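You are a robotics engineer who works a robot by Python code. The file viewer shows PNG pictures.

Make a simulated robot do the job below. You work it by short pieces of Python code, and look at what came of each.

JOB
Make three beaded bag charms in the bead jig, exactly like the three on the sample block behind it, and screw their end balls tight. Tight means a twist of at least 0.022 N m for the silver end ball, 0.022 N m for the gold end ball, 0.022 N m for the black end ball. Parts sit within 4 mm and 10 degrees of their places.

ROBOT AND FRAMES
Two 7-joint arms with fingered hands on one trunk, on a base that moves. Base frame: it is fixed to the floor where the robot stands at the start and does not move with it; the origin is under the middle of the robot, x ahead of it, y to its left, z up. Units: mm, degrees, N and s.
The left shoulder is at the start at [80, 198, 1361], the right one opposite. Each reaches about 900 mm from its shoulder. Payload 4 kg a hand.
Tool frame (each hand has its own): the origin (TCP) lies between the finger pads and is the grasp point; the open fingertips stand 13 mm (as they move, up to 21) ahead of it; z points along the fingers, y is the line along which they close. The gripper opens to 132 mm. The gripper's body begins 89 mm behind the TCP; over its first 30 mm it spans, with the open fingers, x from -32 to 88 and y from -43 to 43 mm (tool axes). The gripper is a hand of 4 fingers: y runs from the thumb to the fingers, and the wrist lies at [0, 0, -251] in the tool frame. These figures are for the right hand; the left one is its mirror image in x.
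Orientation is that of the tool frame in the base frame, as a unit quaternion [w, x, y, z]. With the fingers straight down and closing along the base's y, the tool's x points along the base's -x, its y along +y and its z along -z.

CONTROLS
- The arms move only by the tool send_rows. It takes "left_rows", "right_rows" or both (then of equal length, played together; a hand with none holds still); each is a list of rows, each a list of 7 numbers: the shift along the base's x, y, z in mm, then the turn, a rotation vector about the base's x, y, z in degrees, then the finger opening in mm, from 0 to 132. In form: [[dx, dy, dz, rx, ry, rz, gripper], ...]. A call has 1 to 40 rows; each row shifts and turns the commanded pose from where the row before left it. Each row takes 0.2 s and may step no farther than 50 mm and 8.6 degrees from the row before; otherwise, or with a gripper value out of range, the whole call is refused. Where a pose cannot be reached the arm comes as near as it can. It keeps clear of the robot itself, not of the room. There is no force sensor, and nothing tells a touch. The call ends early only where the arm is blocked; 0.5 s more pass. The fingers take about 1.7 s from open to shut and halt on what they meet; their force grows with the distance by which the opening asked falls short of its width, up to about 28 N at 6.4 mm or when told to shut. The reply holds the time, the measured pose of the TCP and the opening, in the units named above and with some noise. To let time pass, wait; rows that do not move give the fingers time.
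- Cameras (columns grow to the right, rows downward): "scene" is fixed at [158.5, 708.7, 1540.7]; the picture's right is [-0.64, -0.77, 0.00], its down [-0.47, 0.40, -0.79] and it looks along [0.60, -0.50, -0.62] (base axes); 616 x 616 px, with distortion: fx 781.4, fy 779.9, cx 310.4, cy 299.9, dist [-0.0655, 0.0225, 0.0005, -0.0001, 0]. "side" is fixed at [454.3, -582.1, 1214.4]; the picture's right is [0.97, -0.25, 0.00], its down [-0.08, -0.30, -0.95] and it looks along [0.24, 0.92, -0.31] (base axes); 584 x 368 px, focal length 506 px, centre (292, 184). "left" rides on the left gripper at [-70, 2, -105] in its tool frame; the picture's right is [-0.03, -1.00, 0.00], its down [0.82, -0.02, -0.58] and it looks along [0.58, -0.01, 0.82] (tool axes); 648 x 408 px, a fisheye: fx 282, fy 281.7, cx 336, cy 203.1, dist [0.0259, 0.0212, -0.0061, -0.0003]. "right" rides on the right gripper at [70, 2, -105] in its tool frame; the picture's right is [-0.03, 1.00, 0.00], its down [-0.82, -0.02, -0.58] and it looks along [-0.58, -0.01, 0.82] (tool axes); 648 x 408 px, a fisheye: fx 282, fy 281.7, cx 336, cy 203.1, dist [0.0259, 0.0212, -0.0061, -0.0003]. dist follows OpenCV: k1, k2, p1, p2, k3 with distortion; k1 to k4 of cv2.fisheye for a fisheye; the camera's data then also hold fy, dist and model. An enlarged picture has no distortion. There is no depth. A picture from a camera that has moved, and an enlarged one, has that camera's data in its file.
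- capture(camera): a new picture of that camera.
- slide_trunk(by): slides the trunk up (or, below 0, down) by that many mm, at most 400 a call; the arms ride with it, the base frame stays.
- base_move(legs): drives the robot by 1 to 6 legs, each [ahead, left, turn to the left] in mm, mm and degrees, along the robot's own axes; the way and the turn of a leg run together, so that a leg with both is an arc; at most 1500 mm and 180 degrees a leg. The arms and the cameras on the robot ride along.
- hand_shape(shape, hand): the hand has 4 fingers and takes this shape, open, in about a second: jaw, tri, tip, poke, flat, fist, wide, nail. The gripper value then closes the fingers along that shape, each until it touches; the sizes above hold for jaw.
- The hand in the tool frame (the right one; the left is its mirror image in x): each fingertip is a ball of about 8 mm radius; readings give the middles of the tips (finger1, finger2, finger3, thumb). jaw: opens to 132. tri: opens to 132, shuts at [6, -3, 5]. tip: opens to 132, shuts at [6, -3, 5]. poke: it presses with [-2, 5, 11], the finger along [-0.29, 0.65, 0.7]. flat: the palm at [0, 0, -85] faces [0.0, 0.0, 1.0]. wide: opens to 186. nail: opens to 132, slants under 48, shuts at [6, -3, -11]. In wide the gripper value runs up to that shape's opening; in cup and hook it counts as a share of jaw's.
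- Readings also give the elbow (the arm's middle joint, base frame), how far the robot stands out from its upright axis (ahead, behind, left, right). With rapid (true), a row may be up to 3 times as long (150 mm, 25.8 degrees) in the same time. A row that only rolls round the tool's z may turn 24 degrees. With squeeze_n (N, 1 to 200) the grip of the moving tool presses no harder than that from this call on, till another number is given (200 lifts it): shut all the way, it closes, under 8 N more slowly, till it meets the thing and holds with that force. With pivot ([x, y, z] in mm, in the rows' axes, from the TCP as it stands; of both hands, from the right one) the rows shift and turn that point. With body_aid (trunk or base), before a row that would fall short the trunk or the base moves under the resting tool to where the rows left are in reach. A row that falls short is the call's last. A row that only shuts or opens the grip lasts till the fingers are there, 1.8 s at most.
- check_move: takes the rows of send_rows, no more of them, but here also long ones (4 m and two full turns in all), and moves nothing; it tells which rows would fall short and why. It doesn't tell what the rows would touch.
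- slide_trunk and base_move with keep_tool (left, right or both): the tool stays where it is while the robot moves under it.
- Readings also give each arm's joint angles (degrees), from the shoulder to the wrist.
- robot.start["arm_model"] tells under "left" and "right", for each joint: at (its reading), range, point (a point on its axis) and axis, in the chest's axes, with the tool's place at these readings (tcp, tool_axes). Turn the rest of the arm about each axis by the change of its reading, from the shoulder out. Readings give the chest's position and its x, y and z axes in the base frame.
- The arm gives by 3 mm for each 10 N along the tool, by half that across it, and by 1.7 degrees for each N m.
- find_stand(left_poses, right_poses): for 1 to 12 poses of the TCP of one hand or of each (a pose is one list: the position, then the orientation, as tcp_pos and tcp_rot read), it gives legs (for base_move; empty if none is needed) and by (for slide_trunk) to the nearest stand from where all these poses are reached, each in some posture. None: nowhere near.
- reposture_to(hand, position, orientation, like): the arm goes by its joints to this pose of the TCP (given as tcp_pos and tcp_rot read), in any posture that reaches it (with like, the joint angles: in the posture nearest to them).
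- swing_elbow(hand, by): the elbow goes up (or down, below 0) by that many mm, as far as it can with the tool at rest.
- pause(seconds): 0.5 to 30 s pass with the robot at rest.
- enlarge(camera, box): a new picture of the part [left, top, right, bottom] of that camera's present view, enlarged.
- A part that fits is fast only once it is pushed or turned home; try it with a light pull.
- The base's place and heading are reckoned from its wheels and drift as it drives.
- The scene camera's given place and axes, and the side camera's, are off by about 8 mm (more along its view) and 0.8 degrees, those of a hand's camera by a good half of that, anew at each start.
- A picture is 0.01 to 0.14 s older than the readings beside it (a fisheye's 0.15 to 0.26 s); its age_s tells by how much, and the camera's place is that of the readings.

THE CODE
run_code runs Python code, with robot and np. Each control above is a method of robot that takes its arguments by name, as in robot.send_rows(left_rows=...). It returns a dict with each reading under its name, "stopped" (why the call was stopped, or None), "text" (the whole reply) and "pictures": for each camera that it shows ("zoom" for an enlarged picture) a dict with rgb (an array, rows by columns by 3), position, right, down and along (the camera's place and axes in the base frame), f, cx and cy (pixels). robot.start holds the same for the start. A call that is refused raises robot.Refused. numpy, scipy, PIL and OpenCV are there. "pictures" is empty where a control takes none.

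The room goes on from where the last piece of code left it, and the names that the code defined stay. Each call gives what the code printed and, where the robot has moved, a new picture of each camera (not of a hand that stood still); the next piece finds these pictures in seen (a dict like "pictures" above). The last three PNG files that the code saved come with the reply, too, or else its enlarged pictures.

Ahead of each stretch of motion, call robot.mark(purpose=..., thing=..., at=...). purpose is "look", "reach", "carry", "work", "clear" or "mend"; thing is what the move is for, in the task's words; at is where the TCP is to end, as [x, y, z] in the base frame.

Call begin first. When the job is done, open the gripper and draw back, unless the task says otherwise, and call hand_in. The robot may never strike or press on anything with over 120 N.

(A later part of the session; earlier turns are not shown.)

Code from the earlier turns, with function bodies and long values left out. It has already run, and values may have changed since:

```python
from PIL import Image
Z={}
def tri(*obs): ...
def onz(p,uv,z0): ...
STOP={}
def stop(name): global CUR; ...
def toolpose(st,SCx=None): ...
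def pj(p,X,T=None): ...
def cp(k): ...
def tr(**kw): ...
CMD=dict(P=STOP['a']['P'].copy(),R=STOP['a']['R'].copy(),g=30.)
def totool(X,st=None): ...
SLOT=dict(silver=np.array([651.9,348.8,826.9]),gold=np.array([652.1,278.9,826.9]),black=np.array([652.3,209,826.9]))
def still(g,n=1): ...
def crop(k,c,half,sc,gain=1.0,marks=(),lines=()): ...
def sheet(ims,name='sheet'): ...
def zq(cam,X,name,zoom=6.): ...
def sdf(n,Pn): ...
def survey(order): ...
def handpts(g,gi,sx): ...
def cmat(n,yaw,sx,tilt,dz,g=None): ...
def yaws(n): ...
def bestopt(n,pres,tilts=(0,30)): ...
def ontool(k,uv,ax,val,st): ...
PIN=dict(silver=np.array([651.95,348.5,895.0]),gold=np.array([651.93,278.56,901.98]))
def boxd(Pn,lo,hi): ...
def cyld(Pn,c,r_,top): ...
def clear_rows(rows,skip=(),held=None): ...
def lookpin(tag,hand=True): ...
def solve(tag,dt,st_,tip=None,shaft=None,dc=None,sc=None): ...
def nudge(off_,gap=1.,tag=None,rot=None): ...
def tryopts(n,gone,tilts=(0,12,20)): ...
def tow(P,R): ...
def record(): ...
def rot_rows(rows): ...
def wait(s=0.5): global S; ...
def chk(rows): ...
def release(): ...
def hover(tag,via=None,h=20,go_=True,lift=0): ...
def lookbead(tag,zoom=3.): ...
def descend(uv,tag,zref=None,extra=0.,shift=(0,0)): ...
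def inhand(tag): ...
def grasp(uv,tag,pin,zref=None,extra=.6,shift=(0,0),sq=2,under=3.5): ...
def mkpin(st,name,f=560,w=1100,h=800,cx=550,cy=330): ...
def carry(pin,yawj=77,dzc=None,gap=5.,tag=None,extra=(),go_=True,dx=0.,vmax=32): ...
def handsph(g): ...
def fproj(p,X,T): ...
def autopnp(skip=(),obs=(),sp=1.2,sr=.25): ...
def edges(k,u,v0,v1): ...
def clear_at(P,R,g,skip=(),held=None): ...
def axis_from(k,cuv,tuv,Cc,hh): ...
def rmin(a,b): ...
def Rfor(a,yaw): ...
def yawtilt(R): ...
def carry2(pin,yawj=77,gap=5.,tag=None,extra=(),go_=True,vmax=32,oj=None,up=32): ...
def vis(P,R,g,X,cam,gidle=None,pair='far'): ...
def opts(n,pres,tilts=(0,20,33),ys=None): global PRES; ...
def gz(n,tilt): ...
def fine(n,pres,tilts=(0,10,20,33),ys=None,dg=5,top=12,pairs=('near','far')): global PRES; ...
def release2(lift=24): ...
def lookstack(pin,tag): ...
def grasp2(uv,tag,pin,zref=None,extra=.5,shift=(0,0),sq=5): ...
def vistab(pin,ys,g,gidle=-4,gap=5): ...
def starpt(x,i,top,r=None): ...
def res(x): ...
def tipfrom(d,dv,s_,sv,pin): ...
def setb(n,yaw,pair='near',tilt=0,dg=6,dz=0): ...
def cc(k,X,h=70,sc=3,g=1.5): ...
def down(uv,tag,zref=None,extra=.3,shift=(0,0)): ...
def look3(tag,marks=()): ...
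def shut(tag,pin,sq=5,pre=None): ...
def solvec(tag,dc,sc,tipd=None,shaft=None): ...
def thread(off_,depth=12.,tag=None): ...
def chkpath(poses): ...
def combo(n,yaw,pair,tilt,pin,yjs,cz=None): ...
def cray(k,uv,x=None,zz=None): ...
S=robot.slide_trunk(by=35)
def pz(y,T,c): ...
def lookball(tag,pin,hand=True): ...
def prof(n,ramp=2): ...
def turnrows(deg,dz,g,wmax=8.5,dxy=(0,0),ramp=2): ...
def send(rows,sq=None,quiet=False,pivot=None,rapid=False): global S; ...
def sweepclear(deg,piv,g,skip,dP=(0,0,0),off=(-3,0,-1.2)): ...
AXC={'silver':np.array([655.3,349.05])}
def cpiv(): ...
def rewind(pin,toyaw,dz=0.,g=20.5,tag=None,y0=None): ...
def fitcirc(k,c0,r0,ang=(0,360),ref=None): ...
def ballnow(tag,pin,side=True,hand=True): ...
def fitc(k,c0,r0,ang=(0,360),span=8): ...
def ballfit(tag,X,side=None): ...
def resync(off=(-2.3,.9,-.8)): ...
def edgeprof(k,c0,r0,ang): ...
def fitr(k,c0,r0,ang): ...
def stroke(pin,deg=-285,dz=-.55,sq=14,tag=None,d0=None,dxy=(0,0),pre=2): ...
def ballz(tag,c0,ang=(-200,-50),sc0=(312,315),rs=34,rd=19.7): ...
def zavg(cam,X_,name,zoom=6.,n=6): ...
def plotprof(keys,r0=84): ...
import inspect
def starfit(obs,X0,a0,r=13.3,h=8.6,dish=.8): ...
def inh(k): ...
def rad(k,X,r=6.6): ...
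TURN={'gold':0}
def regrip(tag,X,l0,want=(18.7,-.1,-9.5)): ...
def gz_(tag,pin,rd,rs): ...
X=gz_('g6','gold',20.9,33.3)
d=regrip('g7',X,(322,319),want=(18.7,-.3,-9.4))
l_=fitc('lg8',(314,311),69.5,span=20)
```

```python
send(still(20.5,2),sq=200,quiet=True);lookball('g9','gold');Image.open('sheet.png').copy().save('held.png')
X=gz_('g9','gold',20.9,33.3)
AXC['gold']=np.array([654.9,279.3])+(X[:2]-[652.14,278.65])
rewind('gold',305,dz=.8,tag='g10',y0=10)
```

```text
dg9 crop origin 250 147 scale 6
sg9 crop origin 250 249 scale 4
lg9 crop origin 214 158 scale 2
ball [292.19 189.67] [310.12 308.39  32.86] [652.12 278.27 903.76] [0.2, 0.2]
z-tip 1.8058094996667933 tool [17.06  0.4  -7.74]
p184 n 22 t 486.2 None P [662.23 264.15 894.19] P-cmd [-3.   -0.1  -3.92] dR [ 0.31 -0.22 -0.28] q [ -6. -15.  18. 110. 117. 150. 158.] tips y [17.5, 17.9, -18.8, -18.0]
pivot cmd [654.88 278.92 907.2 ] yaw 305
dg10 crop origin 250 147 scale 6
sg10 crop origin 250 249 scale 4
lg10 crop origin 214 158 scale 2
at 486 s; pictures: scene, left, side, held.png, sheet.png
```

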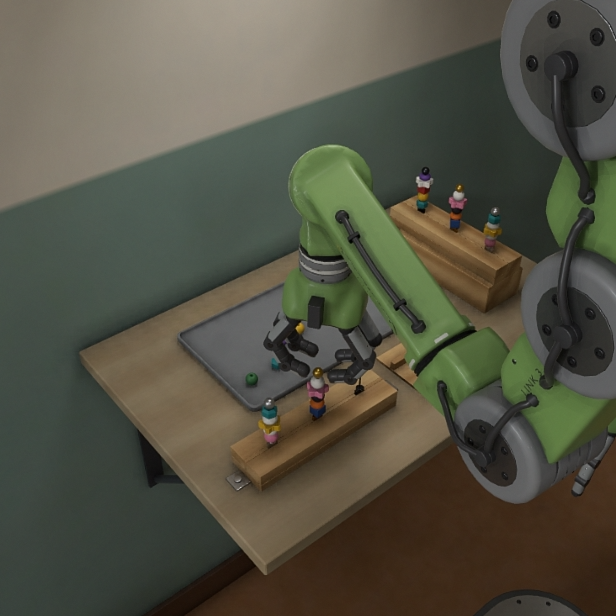

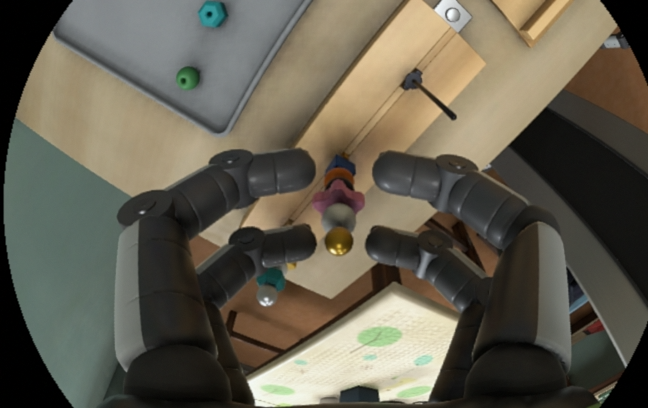

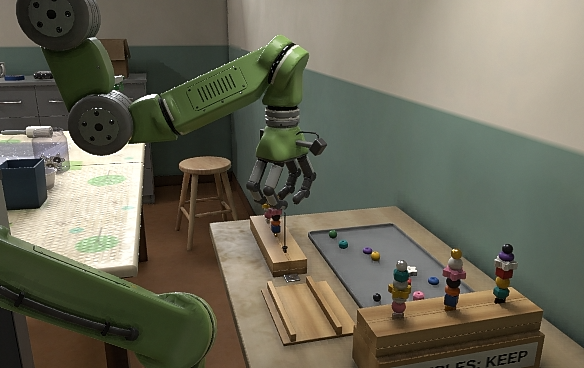

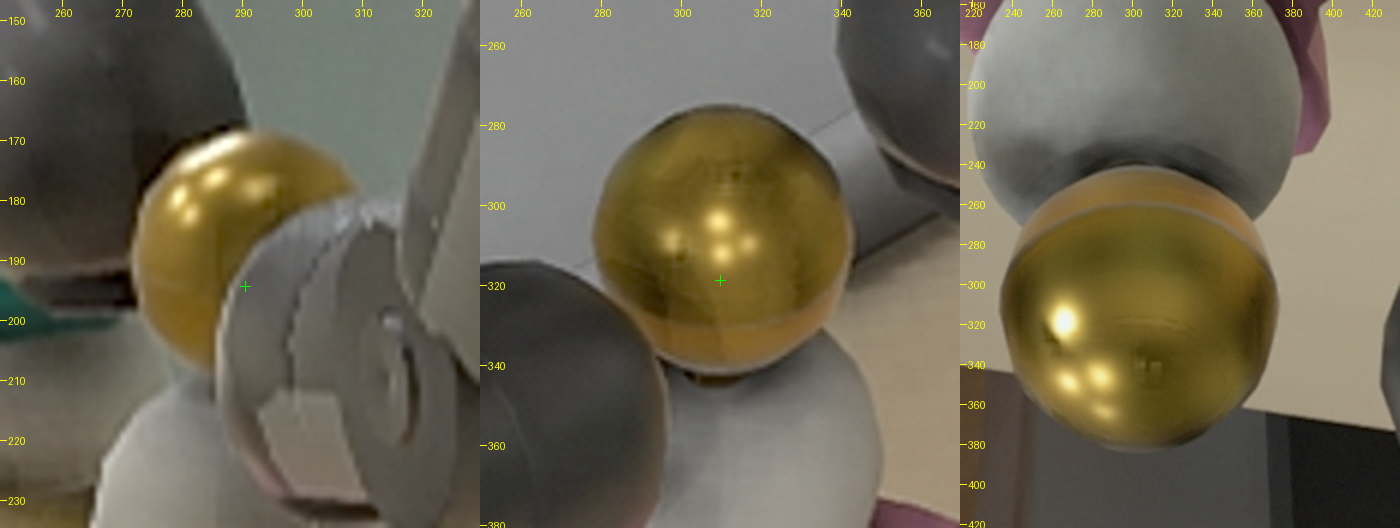

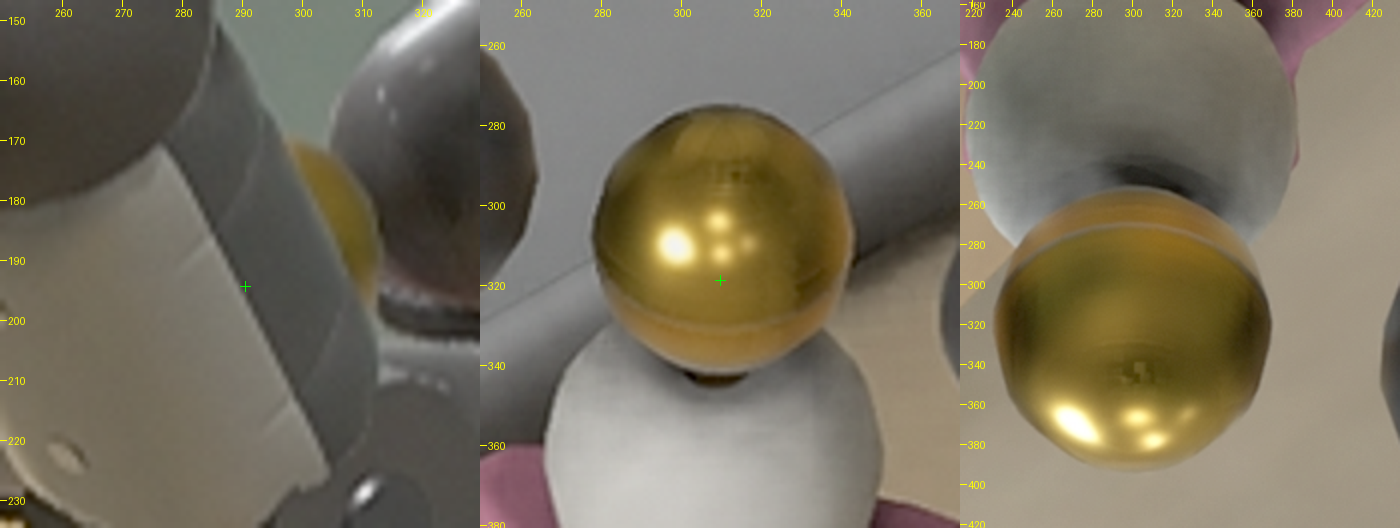

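```python
d=regrip('g10',X,(300,322),want=(18.5,-.1,-9.4))
assert np.linalg.norm(d)<2
r_=stroke('gold',deg=-295,dz=-1.0,sq=14,tag='g11',d0=list(d),pre=2,dxy=(-.6,-.3));TURN['gold']+=295
l_=fitc('lg11',(314,311),69.5,span=20);print('held',l_,cray('lg11',l_[:2],zz=-9.3))
```

```text
hand [299.5  321.13  69.73] ball in tool [18.23  0.96 -9.45] fixed cams [17.43 -0.15 -9.45] move [1.03 0.38 0.06]
p185 n 40 t 495.7 None P [670.36 281.51 895.36] P-cmd [-2.61 -0.67 -1.81] dR [-0.08  0.24 -0.4 ] q [  -2.  -40.   66.   74.  134.  127. -124.] tips y [4.6, 10.3, -11.1, -7.0]
pivot cmd [655.3  279.   906.26] [[-18.5, 4.6, -10.9], [18.5, 10.3, -11.7], [18.2, -11.1, -11.1], [-17.9, -7.0, -12.9]] [290.8, 90.0, 1385.8]
dg11 crop origin 250 147 scale 6
sg11 crop origin 250 249 scale 4
lg11 crop origin 214 158 scale 2
held [307.99 309.31  69.14] [16.87  0.22 -9.3 ]
at 496 s; pictures: scene, left, side, sheet.png, held.png
```

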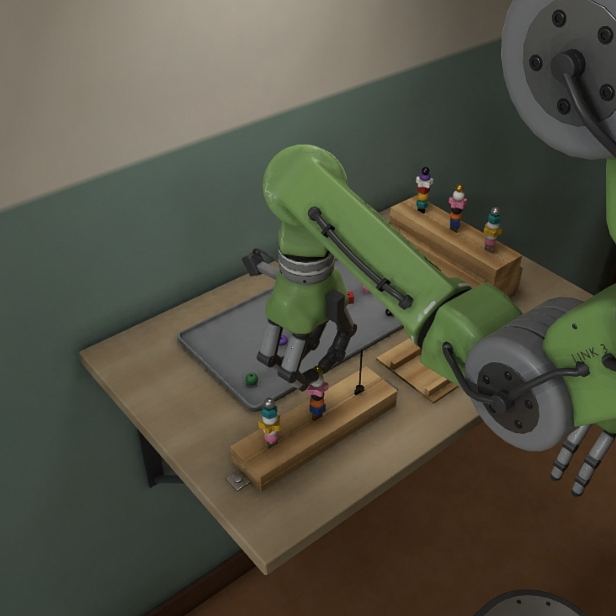

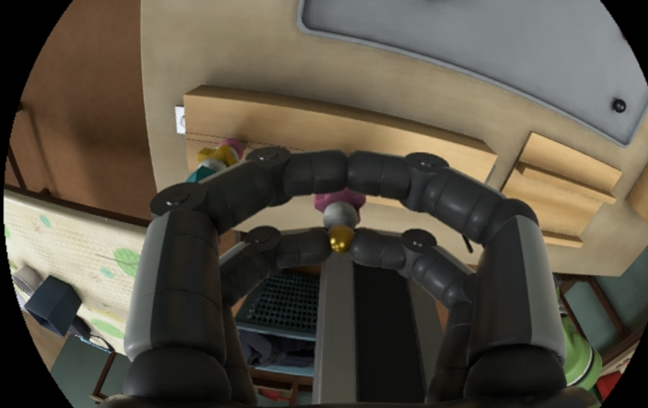

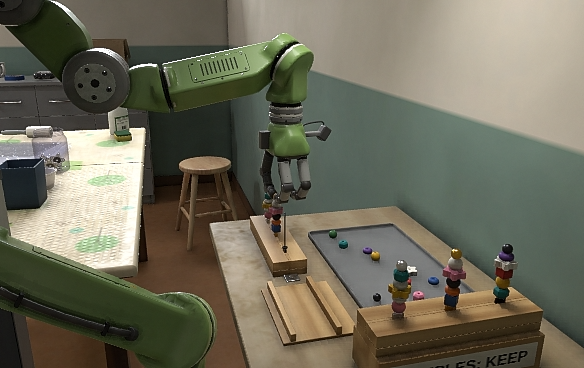

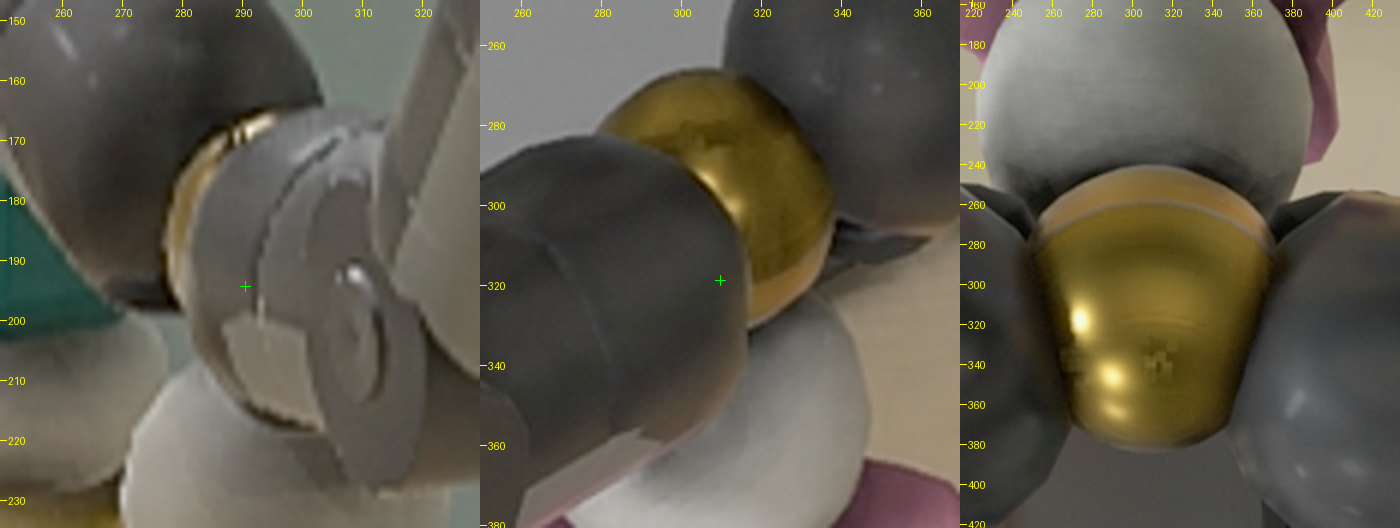

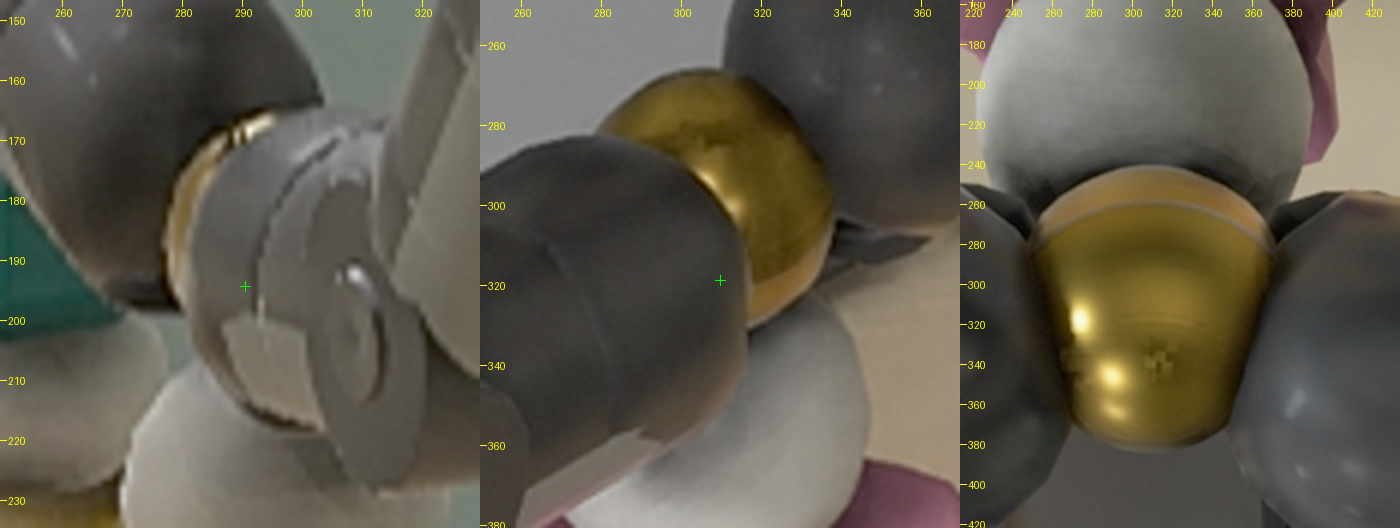

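```python
send(still(20.5,2),sq=200,quiet=True);lookball('g12','gold');Image.open('sheet.png').copy().save('held.png')
X=gz_('g12','gold',20.9,33.3)
AXC['gold']=np.array([655.5,279.2])+(X[:2]-[652.12,278.27])
rewind('gold',305,dz=.3,tag='g13',y0=10)
```

```text
dg12 crop origin 250 147 scale 6
sg12 crop origin 250 249 scale 4
lg12 crop origin 214 158 scale 2
ball [293.06 191.3 ] [309.88 309.29  32.87] [652.35 278.13 903.25] [0.2, 0.2]
z-tip 1.3034223317682745 tool [18.51 -1.43 -7.5 ]
p187 n 22 t 501.3 None P [662.57 264.97 895.12] P-cmd [-3.52  0.58 -2.35] dR [ 0.27  0.07 -0.28] q [ -6. -15.  19. 110. 118. 150. 158.] tips y [17.5, 19.4, -18.9, -18.1]
pivot cmd [655.73 279.06 906.56] yaw 305
dg13 crop origin 250 147 scale 6
sg13 crop origin 250 249 scale 4
lg13 crop origin 214 158 scale 2
at 501 s; pictures: scene, left, side, held.png, sheet.png
```

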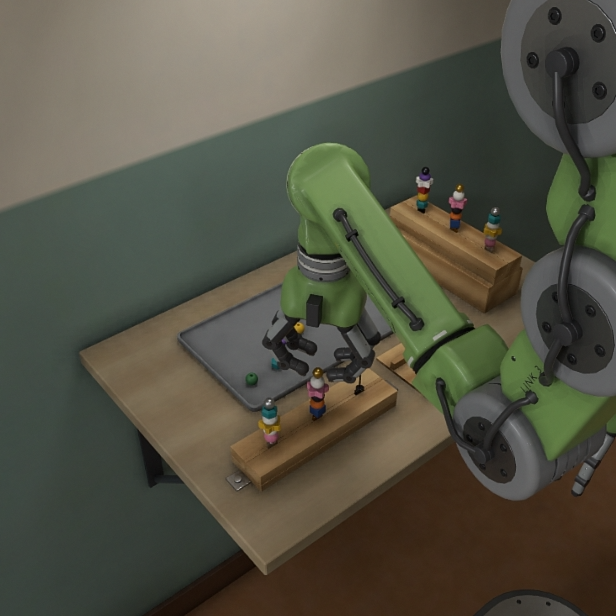

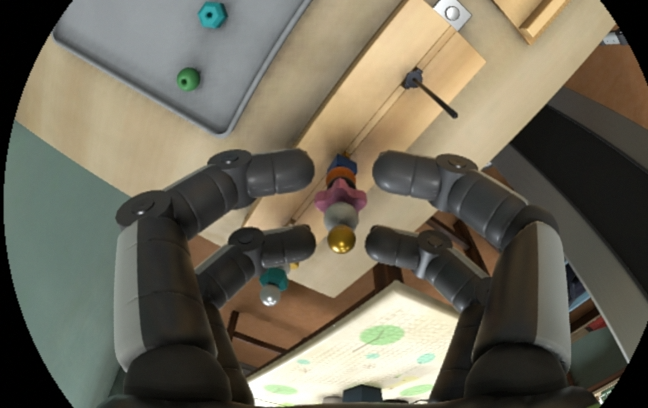

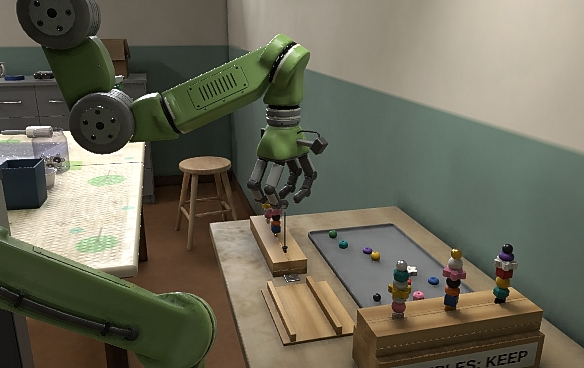

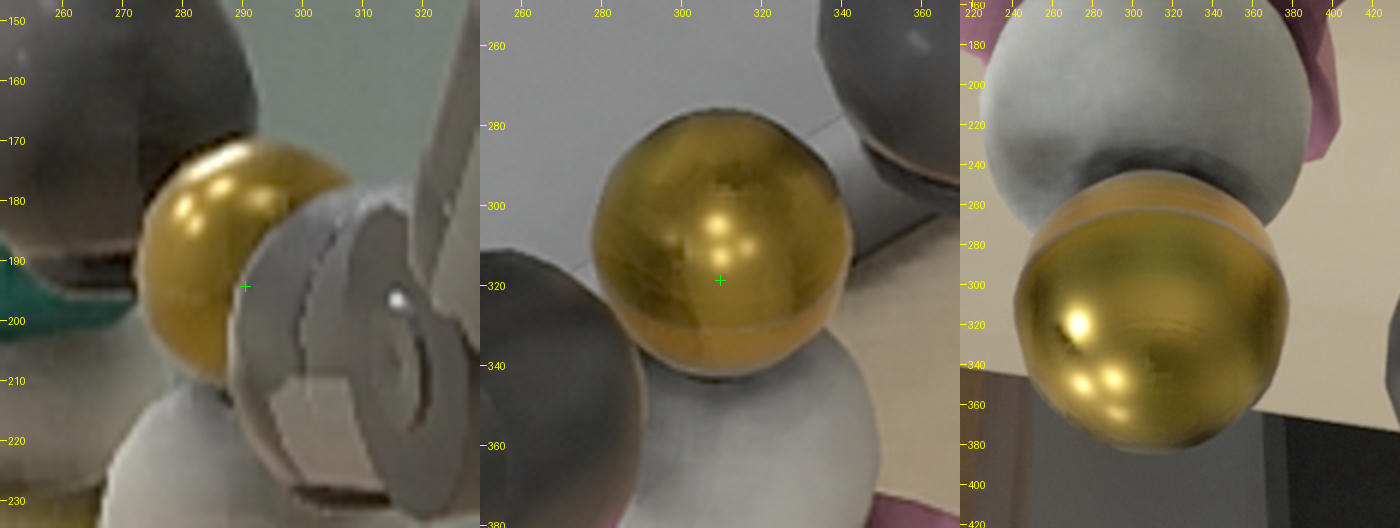

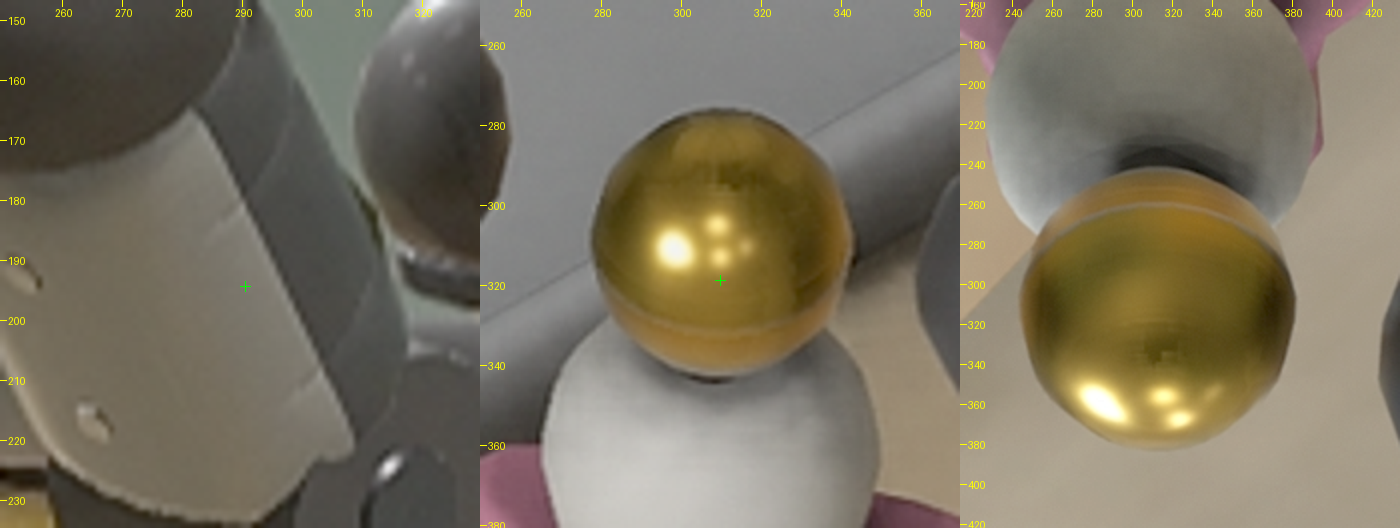

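```python
for k in ['lsb6','lsb7','lsb8','lsb9','lsc1','lsc2','lsc3','lsc4','lsc5','lsc6','lsc7','lsc8','lsc9','lsd1','lsd2','lsd3','lsd4','lsd6','lsd7','lsd8','lse2','lse3','lse4','lse5','lse6','lse7','lsf1','lsf2','lsf3','lsf4','lsf5','lg1','lg2','lg3','lg4','lg5','lg6','lg7','lg8','lg9','lg10','lg11','lg12','lg13']:
    if Z[k]['f']<1300: continue
    st=STOP[Z[k]['stop']];P,R=toolpose(Z[k]['stop']);u=pj(Z[k],P+R@np.array([18,0,-9.3]))
    l_=fitc(k,u,69.5,span=30);c=cray(k,l_[:2],zz=-9.3)
    print(k,'yaw',round(yawtilt(st['cmd'][1])[0]),'held' if st['tips'][1][1]<14 else 'open',np.round(c,1),round(l_[2],1),'Pz',round(P[2],1))
```

```text
lsb7 yaw 115 held [14.8  0.3 -9.3] 67.7 Pz 892.8
lsb8 yaw 115 held [14.8  0.2 -9.3] 67.8 Pz 893.7
lsb9 yaw 115 held [14.8  0.2 -9.3] 67.6 Pz 890.4
lsc1 yaw -13 held [14.8  0.4 -9.3] 67.9 Pz 889.2
lsc2 yaw -13 open [16.9  0.9 -9.3] 69.9 Pz 889.1
lsc3 yaw -68 open [17.2 -0.5 -9.3] 69.5 Pz 889.4
lsc4 yaw -13 held [14.6  0.1 -9.3] 69.5 Pz 889.6
lsc5 yaw -13 open [14.6  1.2 -9.3] 70.0 Pz 889.7
lsc6 yaw -68 open [18.8  1.8 -9.3] 69.6 Pz 888.0
lsc7 yaw -13 held [21.7 -0.  -9.3] 68.9 Pz 887.1
lsc8 yaw -13 open [20.9  0.6 -9.3] 69.4 Pz 887.0
lsc9 yaw -55 open [18.  -0.6 -9.3] 68.6 Pz 888.1
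lsd1 yaw 10 held [18.9  0.2 -9.3] 70.4 Pz 887.1
lsd2 yaw 10 open [20.6 -0.2 -9.3] 69.0 Pz 886.8
lsd3 yaw -55 open [18.2 -0.8 -9.3] 68.4 Pz 888.2
lsd4 yaw 10 held [18.2  0.5 -9.3] 70.4 Pz 887.5
lsd6 yaw 10 held [18.1  0.5 -9.3] 70.6 Pz 887.8
lsd7 yaw 122 held [18.2  0.6 -9.3] 70.5 Pz 888.2
lsd8 yaw 101 held [18.   0.4 -9.3] 70.2 Pz 888.3
lse2 yaw 129 open [17.6  0.3 -9.3] 70.2 Pz 887.8
lse3 yaw -55 open [21.1 -0.7 -9.3] 68.8 Pz 886.3
lse4 yaw -55 open [19.1 -0.4 -9.3] 68.6 Pz 888.2
lse5 yaw 105 held [19.2  0.5 -9.3] 70.0 Pz 888.0
lse6 yaw 10 held [21.7 -0.4 -9.3] 68.8 Pz 886.6
lse7 yaw 10 open [21.4  0.5 -9.3] 69.9 Pz 886.4
lsf1 yaw -55 open [19.1 -0.3 -9.3] 69.0 Pz 885.4
lsf2 yaw 20 held [19.9  2.8 -9.3] 70.2 Pz 886.8
lsf3 yaw 20 open [21.4  0.7 -9.3] 70.6 Pz 884.7
lsf4 yaw 115 open [19.3  0.1 -9.3] 69.9 Pz 886.2
lsf5 yaw 115 held [17.7  0.3 -9.3] 67.9 Pz 886.1
lg1 yaw 115 held [16.2 -0.7 -9.3] 68.3 Pz 896.7
lg2 yaw 10 held [16.3 -0.7 -9.3] 68.1 Pz 895.5
lg3 yaw 10 open [17.  -0.3 -9.3] 69.8 Pz 895.3
lg4 yaw -55 open [20.2 -0.4 -9.3] 69.7 Pz 895.1
lg5 yaw 10 held [16.7  0.1 -9.3] 69.2 Pz 894.9
lg6 yaw 10 open [18.7 -0.3 -9.3] 69.0 Pz 894.9
lg7 yaw -55 open [18.  -1.1 -9.3] 70.2 Pz 895.1
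lg8 yaw 10 held [17.2 -0.1 -9.3] 69.5 Pz 895.8
lg9 yaw 10 open [17.   0.7 -9.3] 69.5 Pz 895.8
lg10 yaw -55 open [18.4  1.  -9.3] 69.8 Pz 894.2
lg11 yaw 10 held [16.9  0.2 -9.3] 69.2 Pz 895.4
lg12 yaw 10 open [17.2  0.1 -9.3] 68.7 Pz 895.6
lg13 yaw -55 open [17.1 -0.2 -9.3] 69.4 Pz 895.1
at 501 s; pictures: none, as the robot has not moved
```

```python
d=regrip('g13',X,(313,311),want=(19.6,-.1,-9.3))
assert np.linalg.norm(d)<2.5
send([[*d,0,0,0,20.5]]+still(0,5),sq=14)
lookball('g14','gold')
def held(tag,zz=-9.3):
    k='l'+tag;P,R=toolpose(Z[k]['stop']);u=pj(Z[k],P+R@np.array([18.5,0,-9.3]));l_=fitc(k,u,69.5,span=30);c=cray(k,l_[:2],zz=zz);print('held',np.round(l_,1),np.round(c,2));return c
held('g14')
```

```text
hand [311.92 311.19  69.48] ball in tool [18.31 -0.21 -7.98] fixed cams [16.71 -0.83 -7.98] move [ 0.65 -1.11 -1.33]
p188 n 6 t 503.6 None P [663.52 263.28 892.46] P-cmd [-3.21  0.   -3.68] dR [ 0.22  0.1  -0.46] q [ -6. -14.  18. 110. 118. 149. 159.] tips y [3.5, 11.7, -11.4, -5.1]
dg14 crop origin 250 147 scale 6
sg14 crop origin 250 249 scale 4
lg14 crop origin 214 158 scale 2
held [287.2 353.5  68.2] [22.55  2.   -9.3 ]
at 504 s; pictures: scene, left, side, sheet.png
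```

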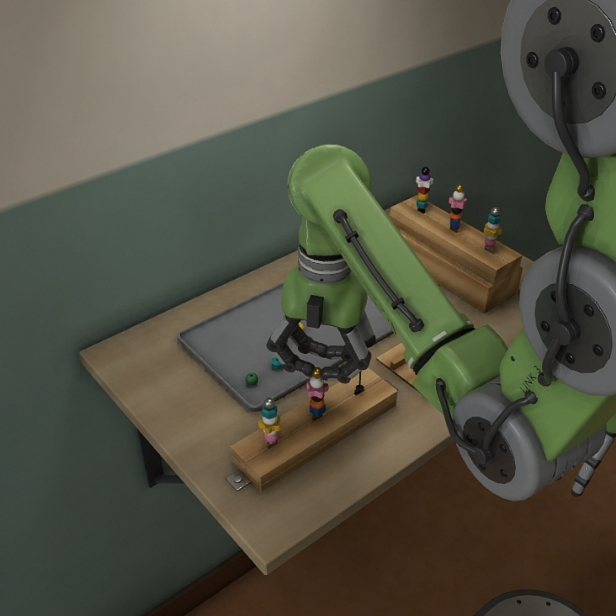

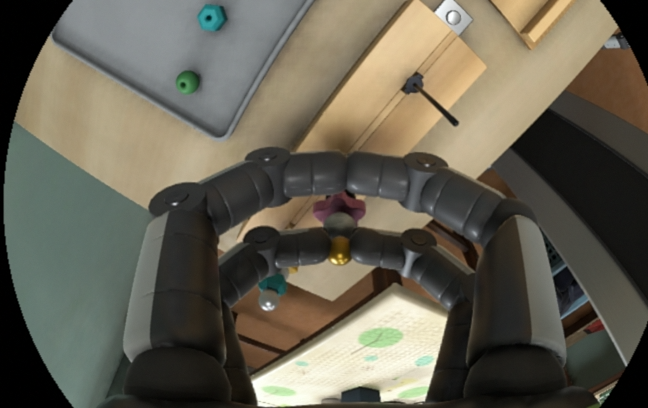

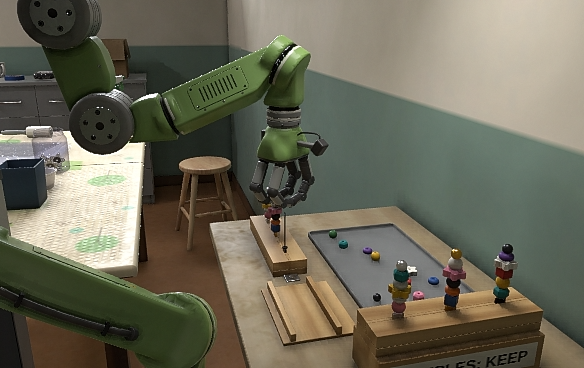

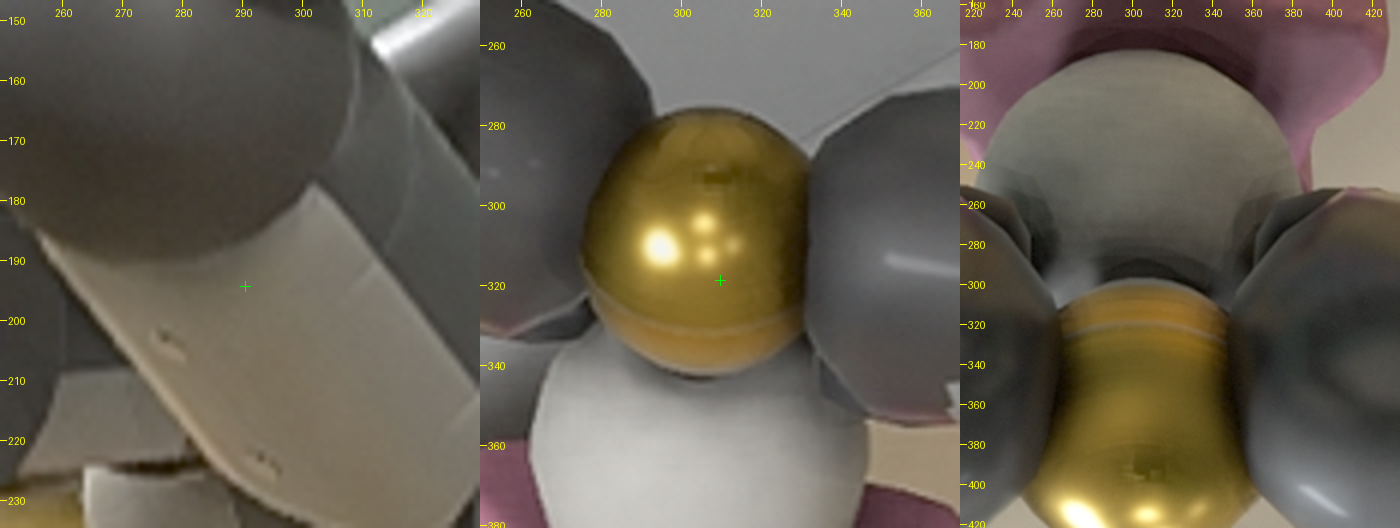

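```python
s_=fitc('sg14',(306.5,309),33.3,span=8);X2=onz(cp('sg14'),s_[:2],903.25);print(s_,X2,totool(X2))
zq('left',X2,'lg14b',5);l_=fitc('lg14b',(320,320),69.5,span=40);print(l_,cray('lg14b',l_[:2],zz=totool(X2)[2]))
P,R=toolpose(CUR)
marks=[P+R@np.array([18.2,y,-12]) for y in(-11.2,11.2)]+[X2]
sheet([crop('lg14b',(324,300),(200,107),3,1.5,marks=marks)]);print(S['left_fingertips'],Z['lg14b'].get('age_s'))
```

```text
[306.18 308.79  32.9 ] [653.15 278.54 903.25] [ 18.55   0.19 -10.63]
[317.08 344.    70.  ] [ 23.02   0.39 -10.63]
lg14b crop origin 124 193 scale 3
[[-18.1, 3.5, -12.1], [17.9, 11.7, -12.5], [17.7, -11.4, -11.5], [-18.0, -5.1, -12.2]] 0.229
at 504 s; pictures: sheet.png
```

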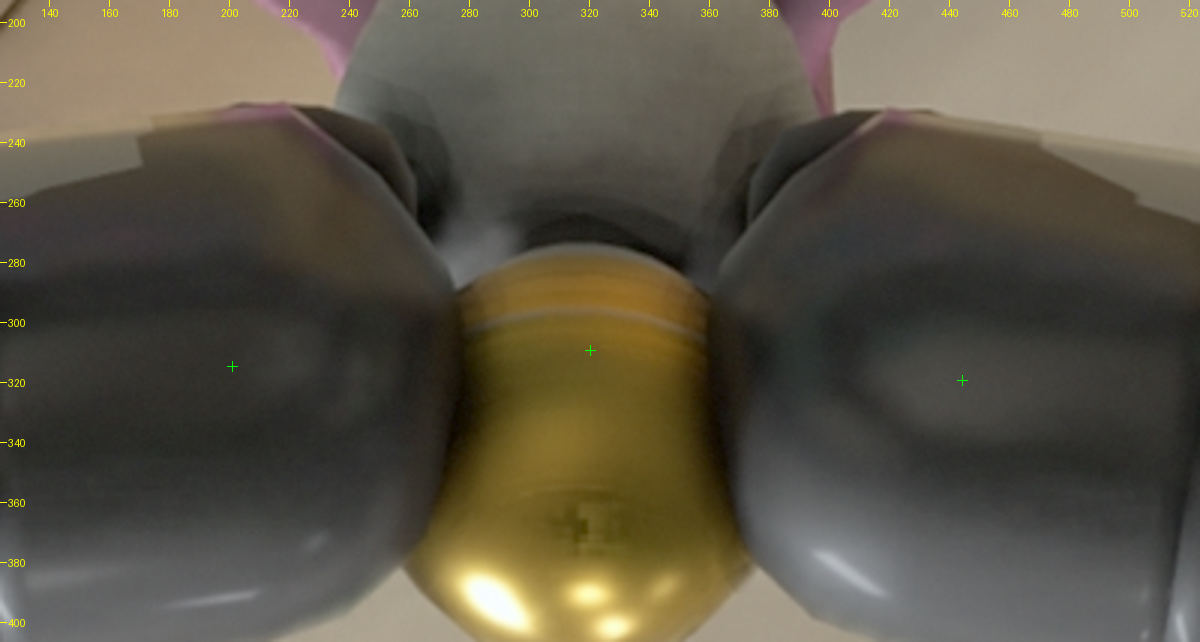

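```python
ims=lookstack('gold','g14')
X_=(PIN['gold']+SLOT['gold'])/2+[0,0,6];m=[PIN['gold']]
sheet([crop('dswb',pj(Z['dswb'],X_),(60,125),3,1.4,marks=m),crop('dsg14',pj(Z['dsg14'],X_),(60,125),3,1.4,marks=m),crop('sswb',pj(Z['sswb'],X_),(70,125),3,1.4,marks=m),crop('ssg14',pj(Z['ssg14'],X_),(70,125),3,1.4,marks=m)])
```

```text
dsg14 crop origin 232 60 scale 2
ssg14 crop origin 239 183 scale 2
dswb crop origin 232 60 scale 3
dsg14 crop origin 232 60 scale 3
sswb crop origin 239 183 scale 3
ssg14 crop origin 239 183 scale 3
at 504 s; pictures: sheet.png
```

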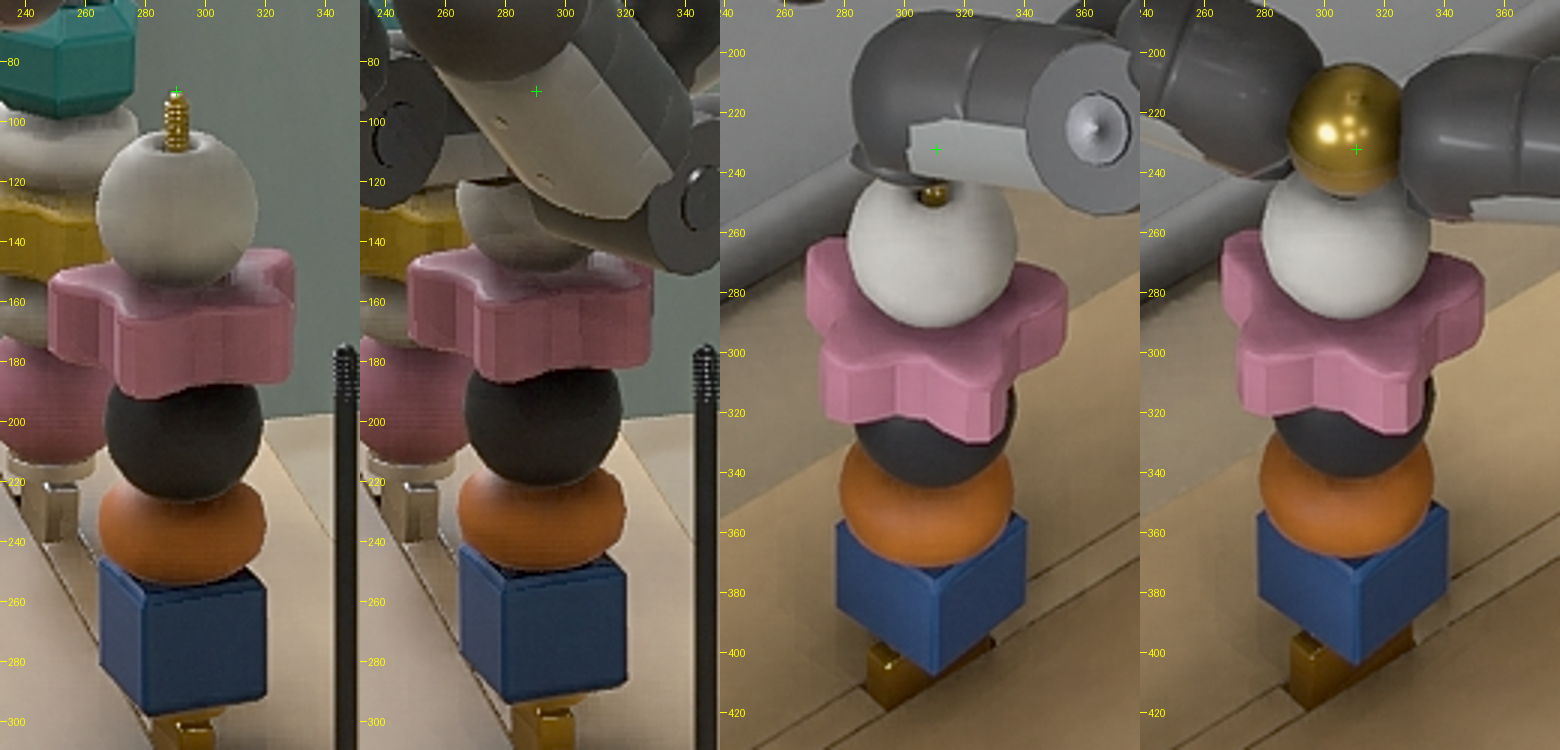

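```python
PIV=np.array([20.3,0,-12.])
r_=stroke('gold',deg=-235,dz=-.3,sq=14,tag='g15',pre=0,dxy=(0,0));TURN['gold']+=235
held('g15',-12);PIV=np.array([18.,0,-9.]);print(cpiv())
```

```text
p189 n 32 t 510.1 None P [658.97 299.95 893.35] P-cmd [-2.92  1.09 -2.49] dR [-0.36  0.6  -0.45] q [  2. -36.  56.  84. 132. 133. -72.] tips y [4.4, 5.2, -5.3, -5.6]
pivot cmd [655.05 279.81 907.94] [[-17.6, 4.4, -10.8], [18.3, 5.2, -13.0], [18.3, -5.3, -13.5], [-17.8, -5.6, -11.8]] [290.0, 91.9, 1386.8]
dg15 crop origin 250 147 scale 6
sg15 crop origin 250 249 scale 4
lg15 crop origin 214 158 scale 2
held [289.6 304.9  68.9] [ 13.91   1.97 -12.  ]
[655.81 281.96 904.93]
at 510 s; pictures: scene, left, side, sheet.png, held.png
```

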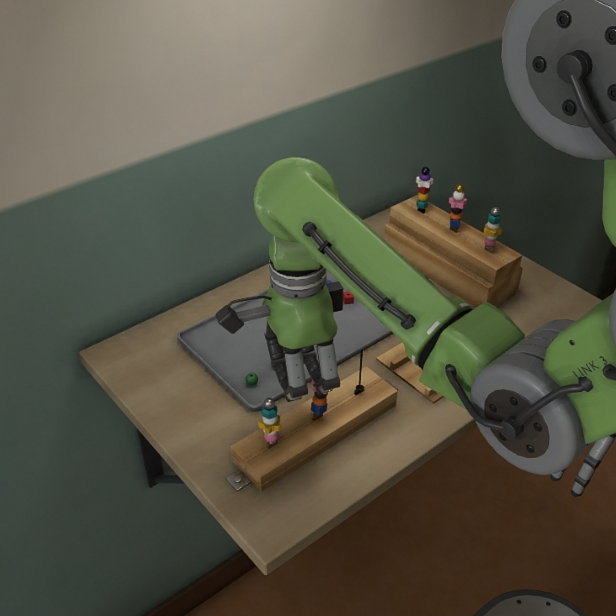

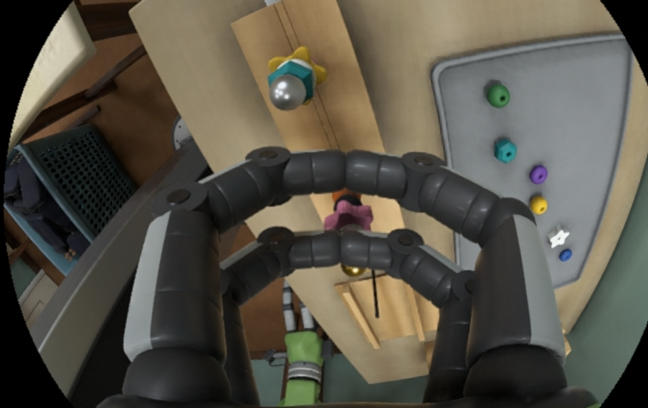

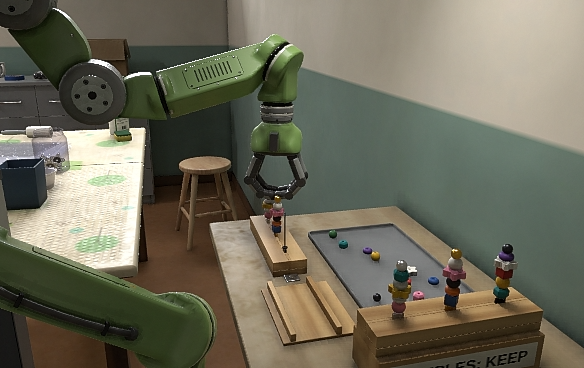

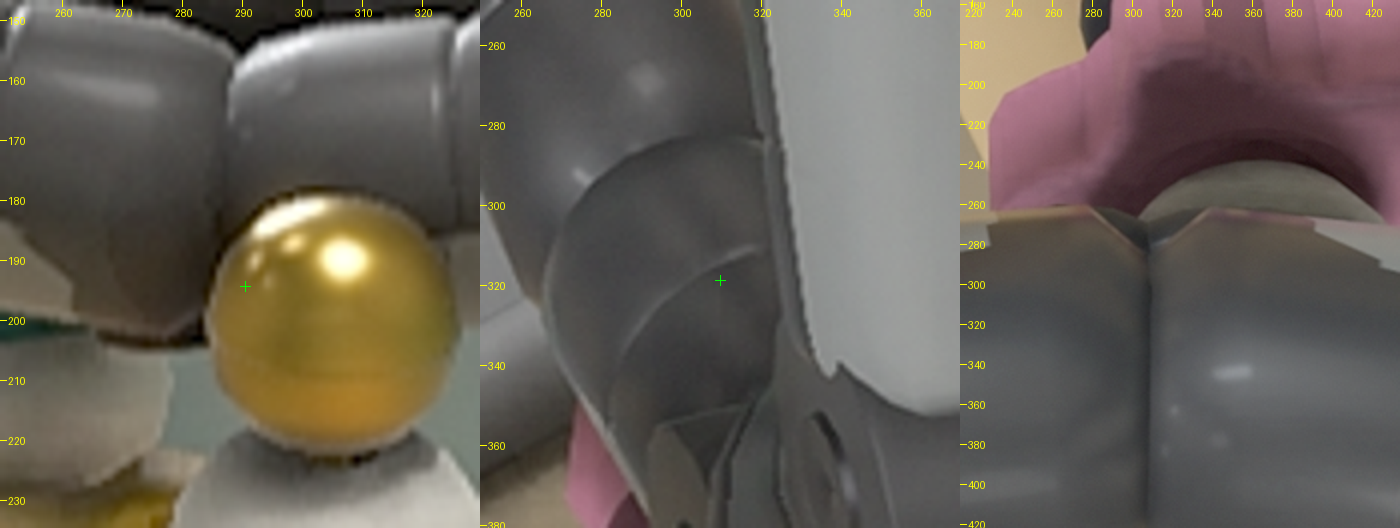

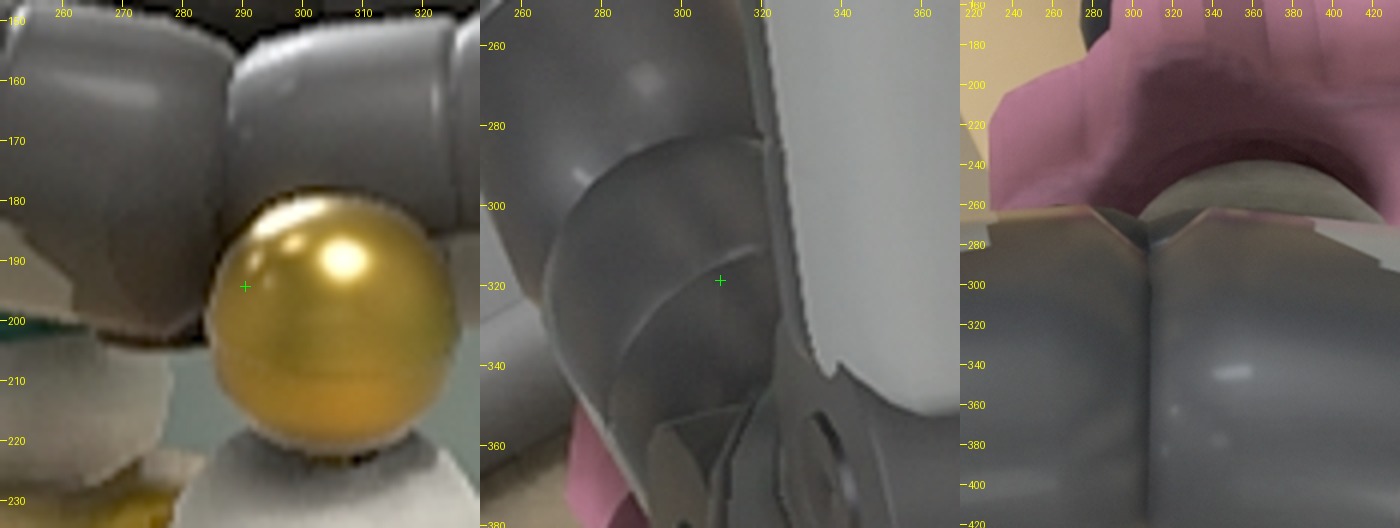

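```python
robot.mark(purpose='mend',thing='gold end ball',at=list(CMD['P']))
send(still(22,2),sq=200);lookball('g16','gold')
```

```text
p190 n 2 t 511.5 None P [657.14 299.14 894.52] P-cmd [-4.75  0.28 -1.32] dR [-0.29  0.45 -0.39] q [  2. -36.  56.  84. 132. 133. -71.] tips y [19.3, 19.5, -19.3, -19.6]
dg16 crop origin 250 147 scale 6
sg16 crop origin 250 249 scale 4
lg16 crop origin 214 158 scale 2
at 512 s; pictures: scene, left, side, sheet.png
```

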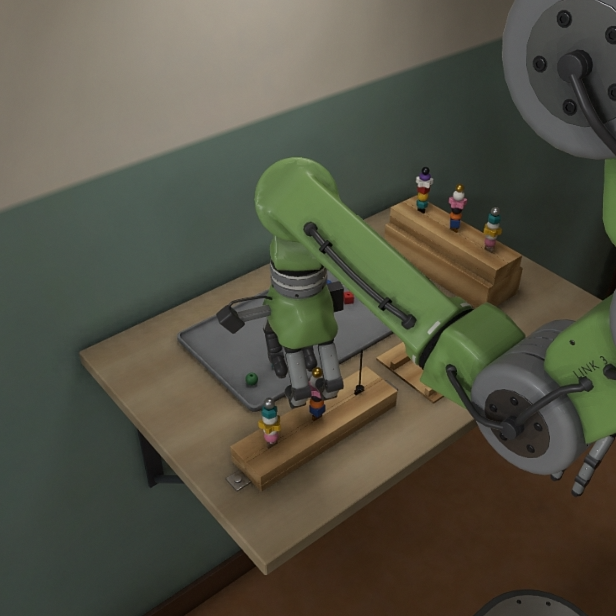

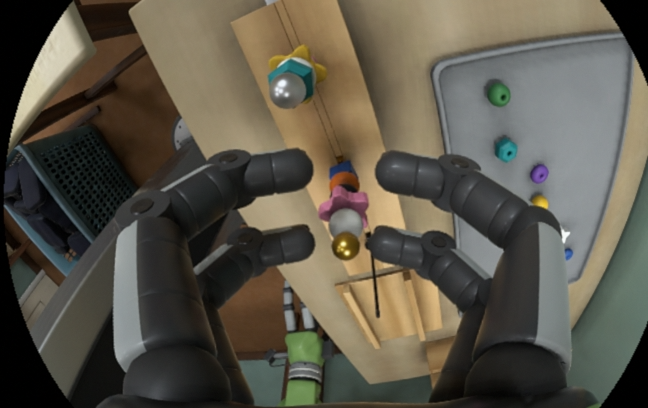

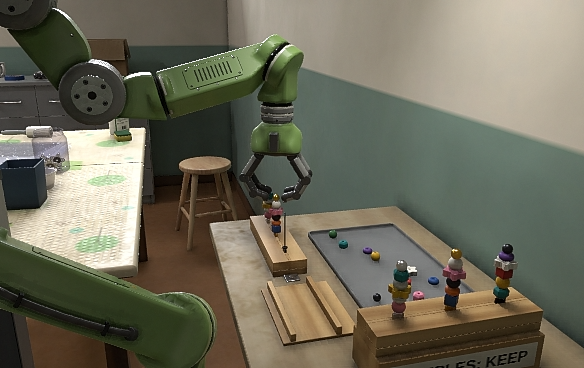

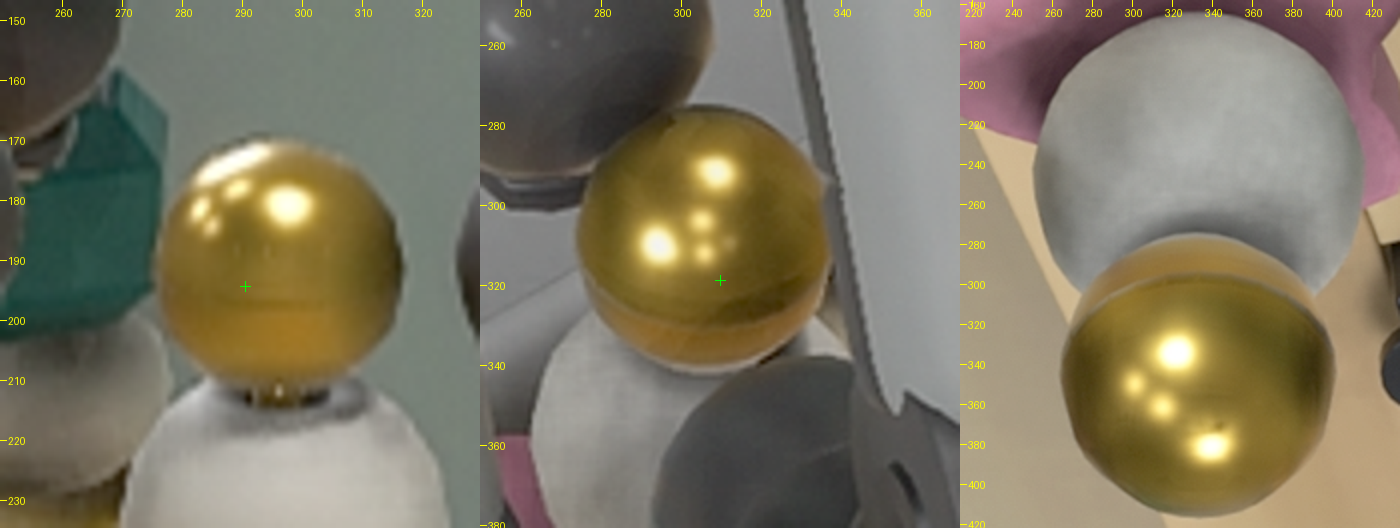

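```python
X=ballz('g16',(296,191),ang=(-220,40),sc0=(306,309),rs=33.3,rd=20.9);print('z-tip',X[2]-PIN['gold'][2],totool(X))
X=ballz('g16',(296,191),ang=(-220,-60),sc0=(306,309),rs=33.3,rd=20.9);print('z-tip',X[2]-PIN['gold'][2],totool(X))
c=held('g16',totool(X)[2])
# sample for comparison
sheet(lookstack('gold','g16'))
```

```text
ball [295.83 191.42] [306.87 308.23  33.46] [653.2  278.24 903.06] [0.1, 0.1]
z-tip 1.1094437655863203 [21.07 -3.48 -8.32]
ball [295.86 191.31] [306.87 308.23  33.46] [653.2  278.25 903.08] [0.1, 0.1]
z-tip 1.1308750050219487 [21.06 -3.48 -8.34]
held [332.4 344.4  69.4] [22.18 -2.28 -8.34]
dsg16 crop origin 232 60 scale 2
ssg16 crop origin 239 183 scale 2
at 512 s; pictures: sheet.png
```

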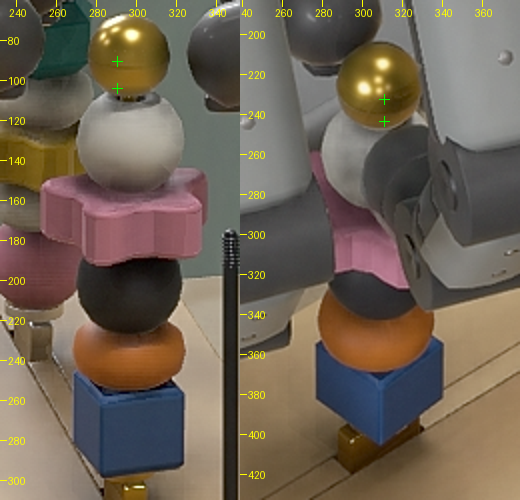

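```python
Xs=tri([(seen['side'],(457,254)),(seen['scene'],(459,189))]) if False else None
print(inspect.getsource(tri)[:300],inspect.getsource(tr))
Z['fs']=dict(seen['side'],cam='side',stop=CUR);Z['fc']=dict(seen['scene'],cam='scene',stop=CUR)
try:
    Xs,e=tr(fs=(456.5,253.5),fc=(459,188.5));print(Xs,e)
except Exception as ex: print(ex)
```

```text
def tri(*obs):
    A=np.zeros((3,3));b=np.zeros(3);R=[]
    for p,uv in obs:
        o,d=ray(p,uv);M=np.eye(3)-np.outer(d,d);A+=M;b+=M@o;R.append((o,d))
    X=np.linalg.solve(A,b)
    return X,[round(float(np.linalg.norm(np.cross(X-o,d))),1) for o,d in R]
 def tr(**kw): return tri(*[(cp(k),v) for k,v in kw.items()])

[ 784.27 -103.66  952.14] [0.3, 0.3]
at 512 s; pictures: none, as the robot has not moved
```

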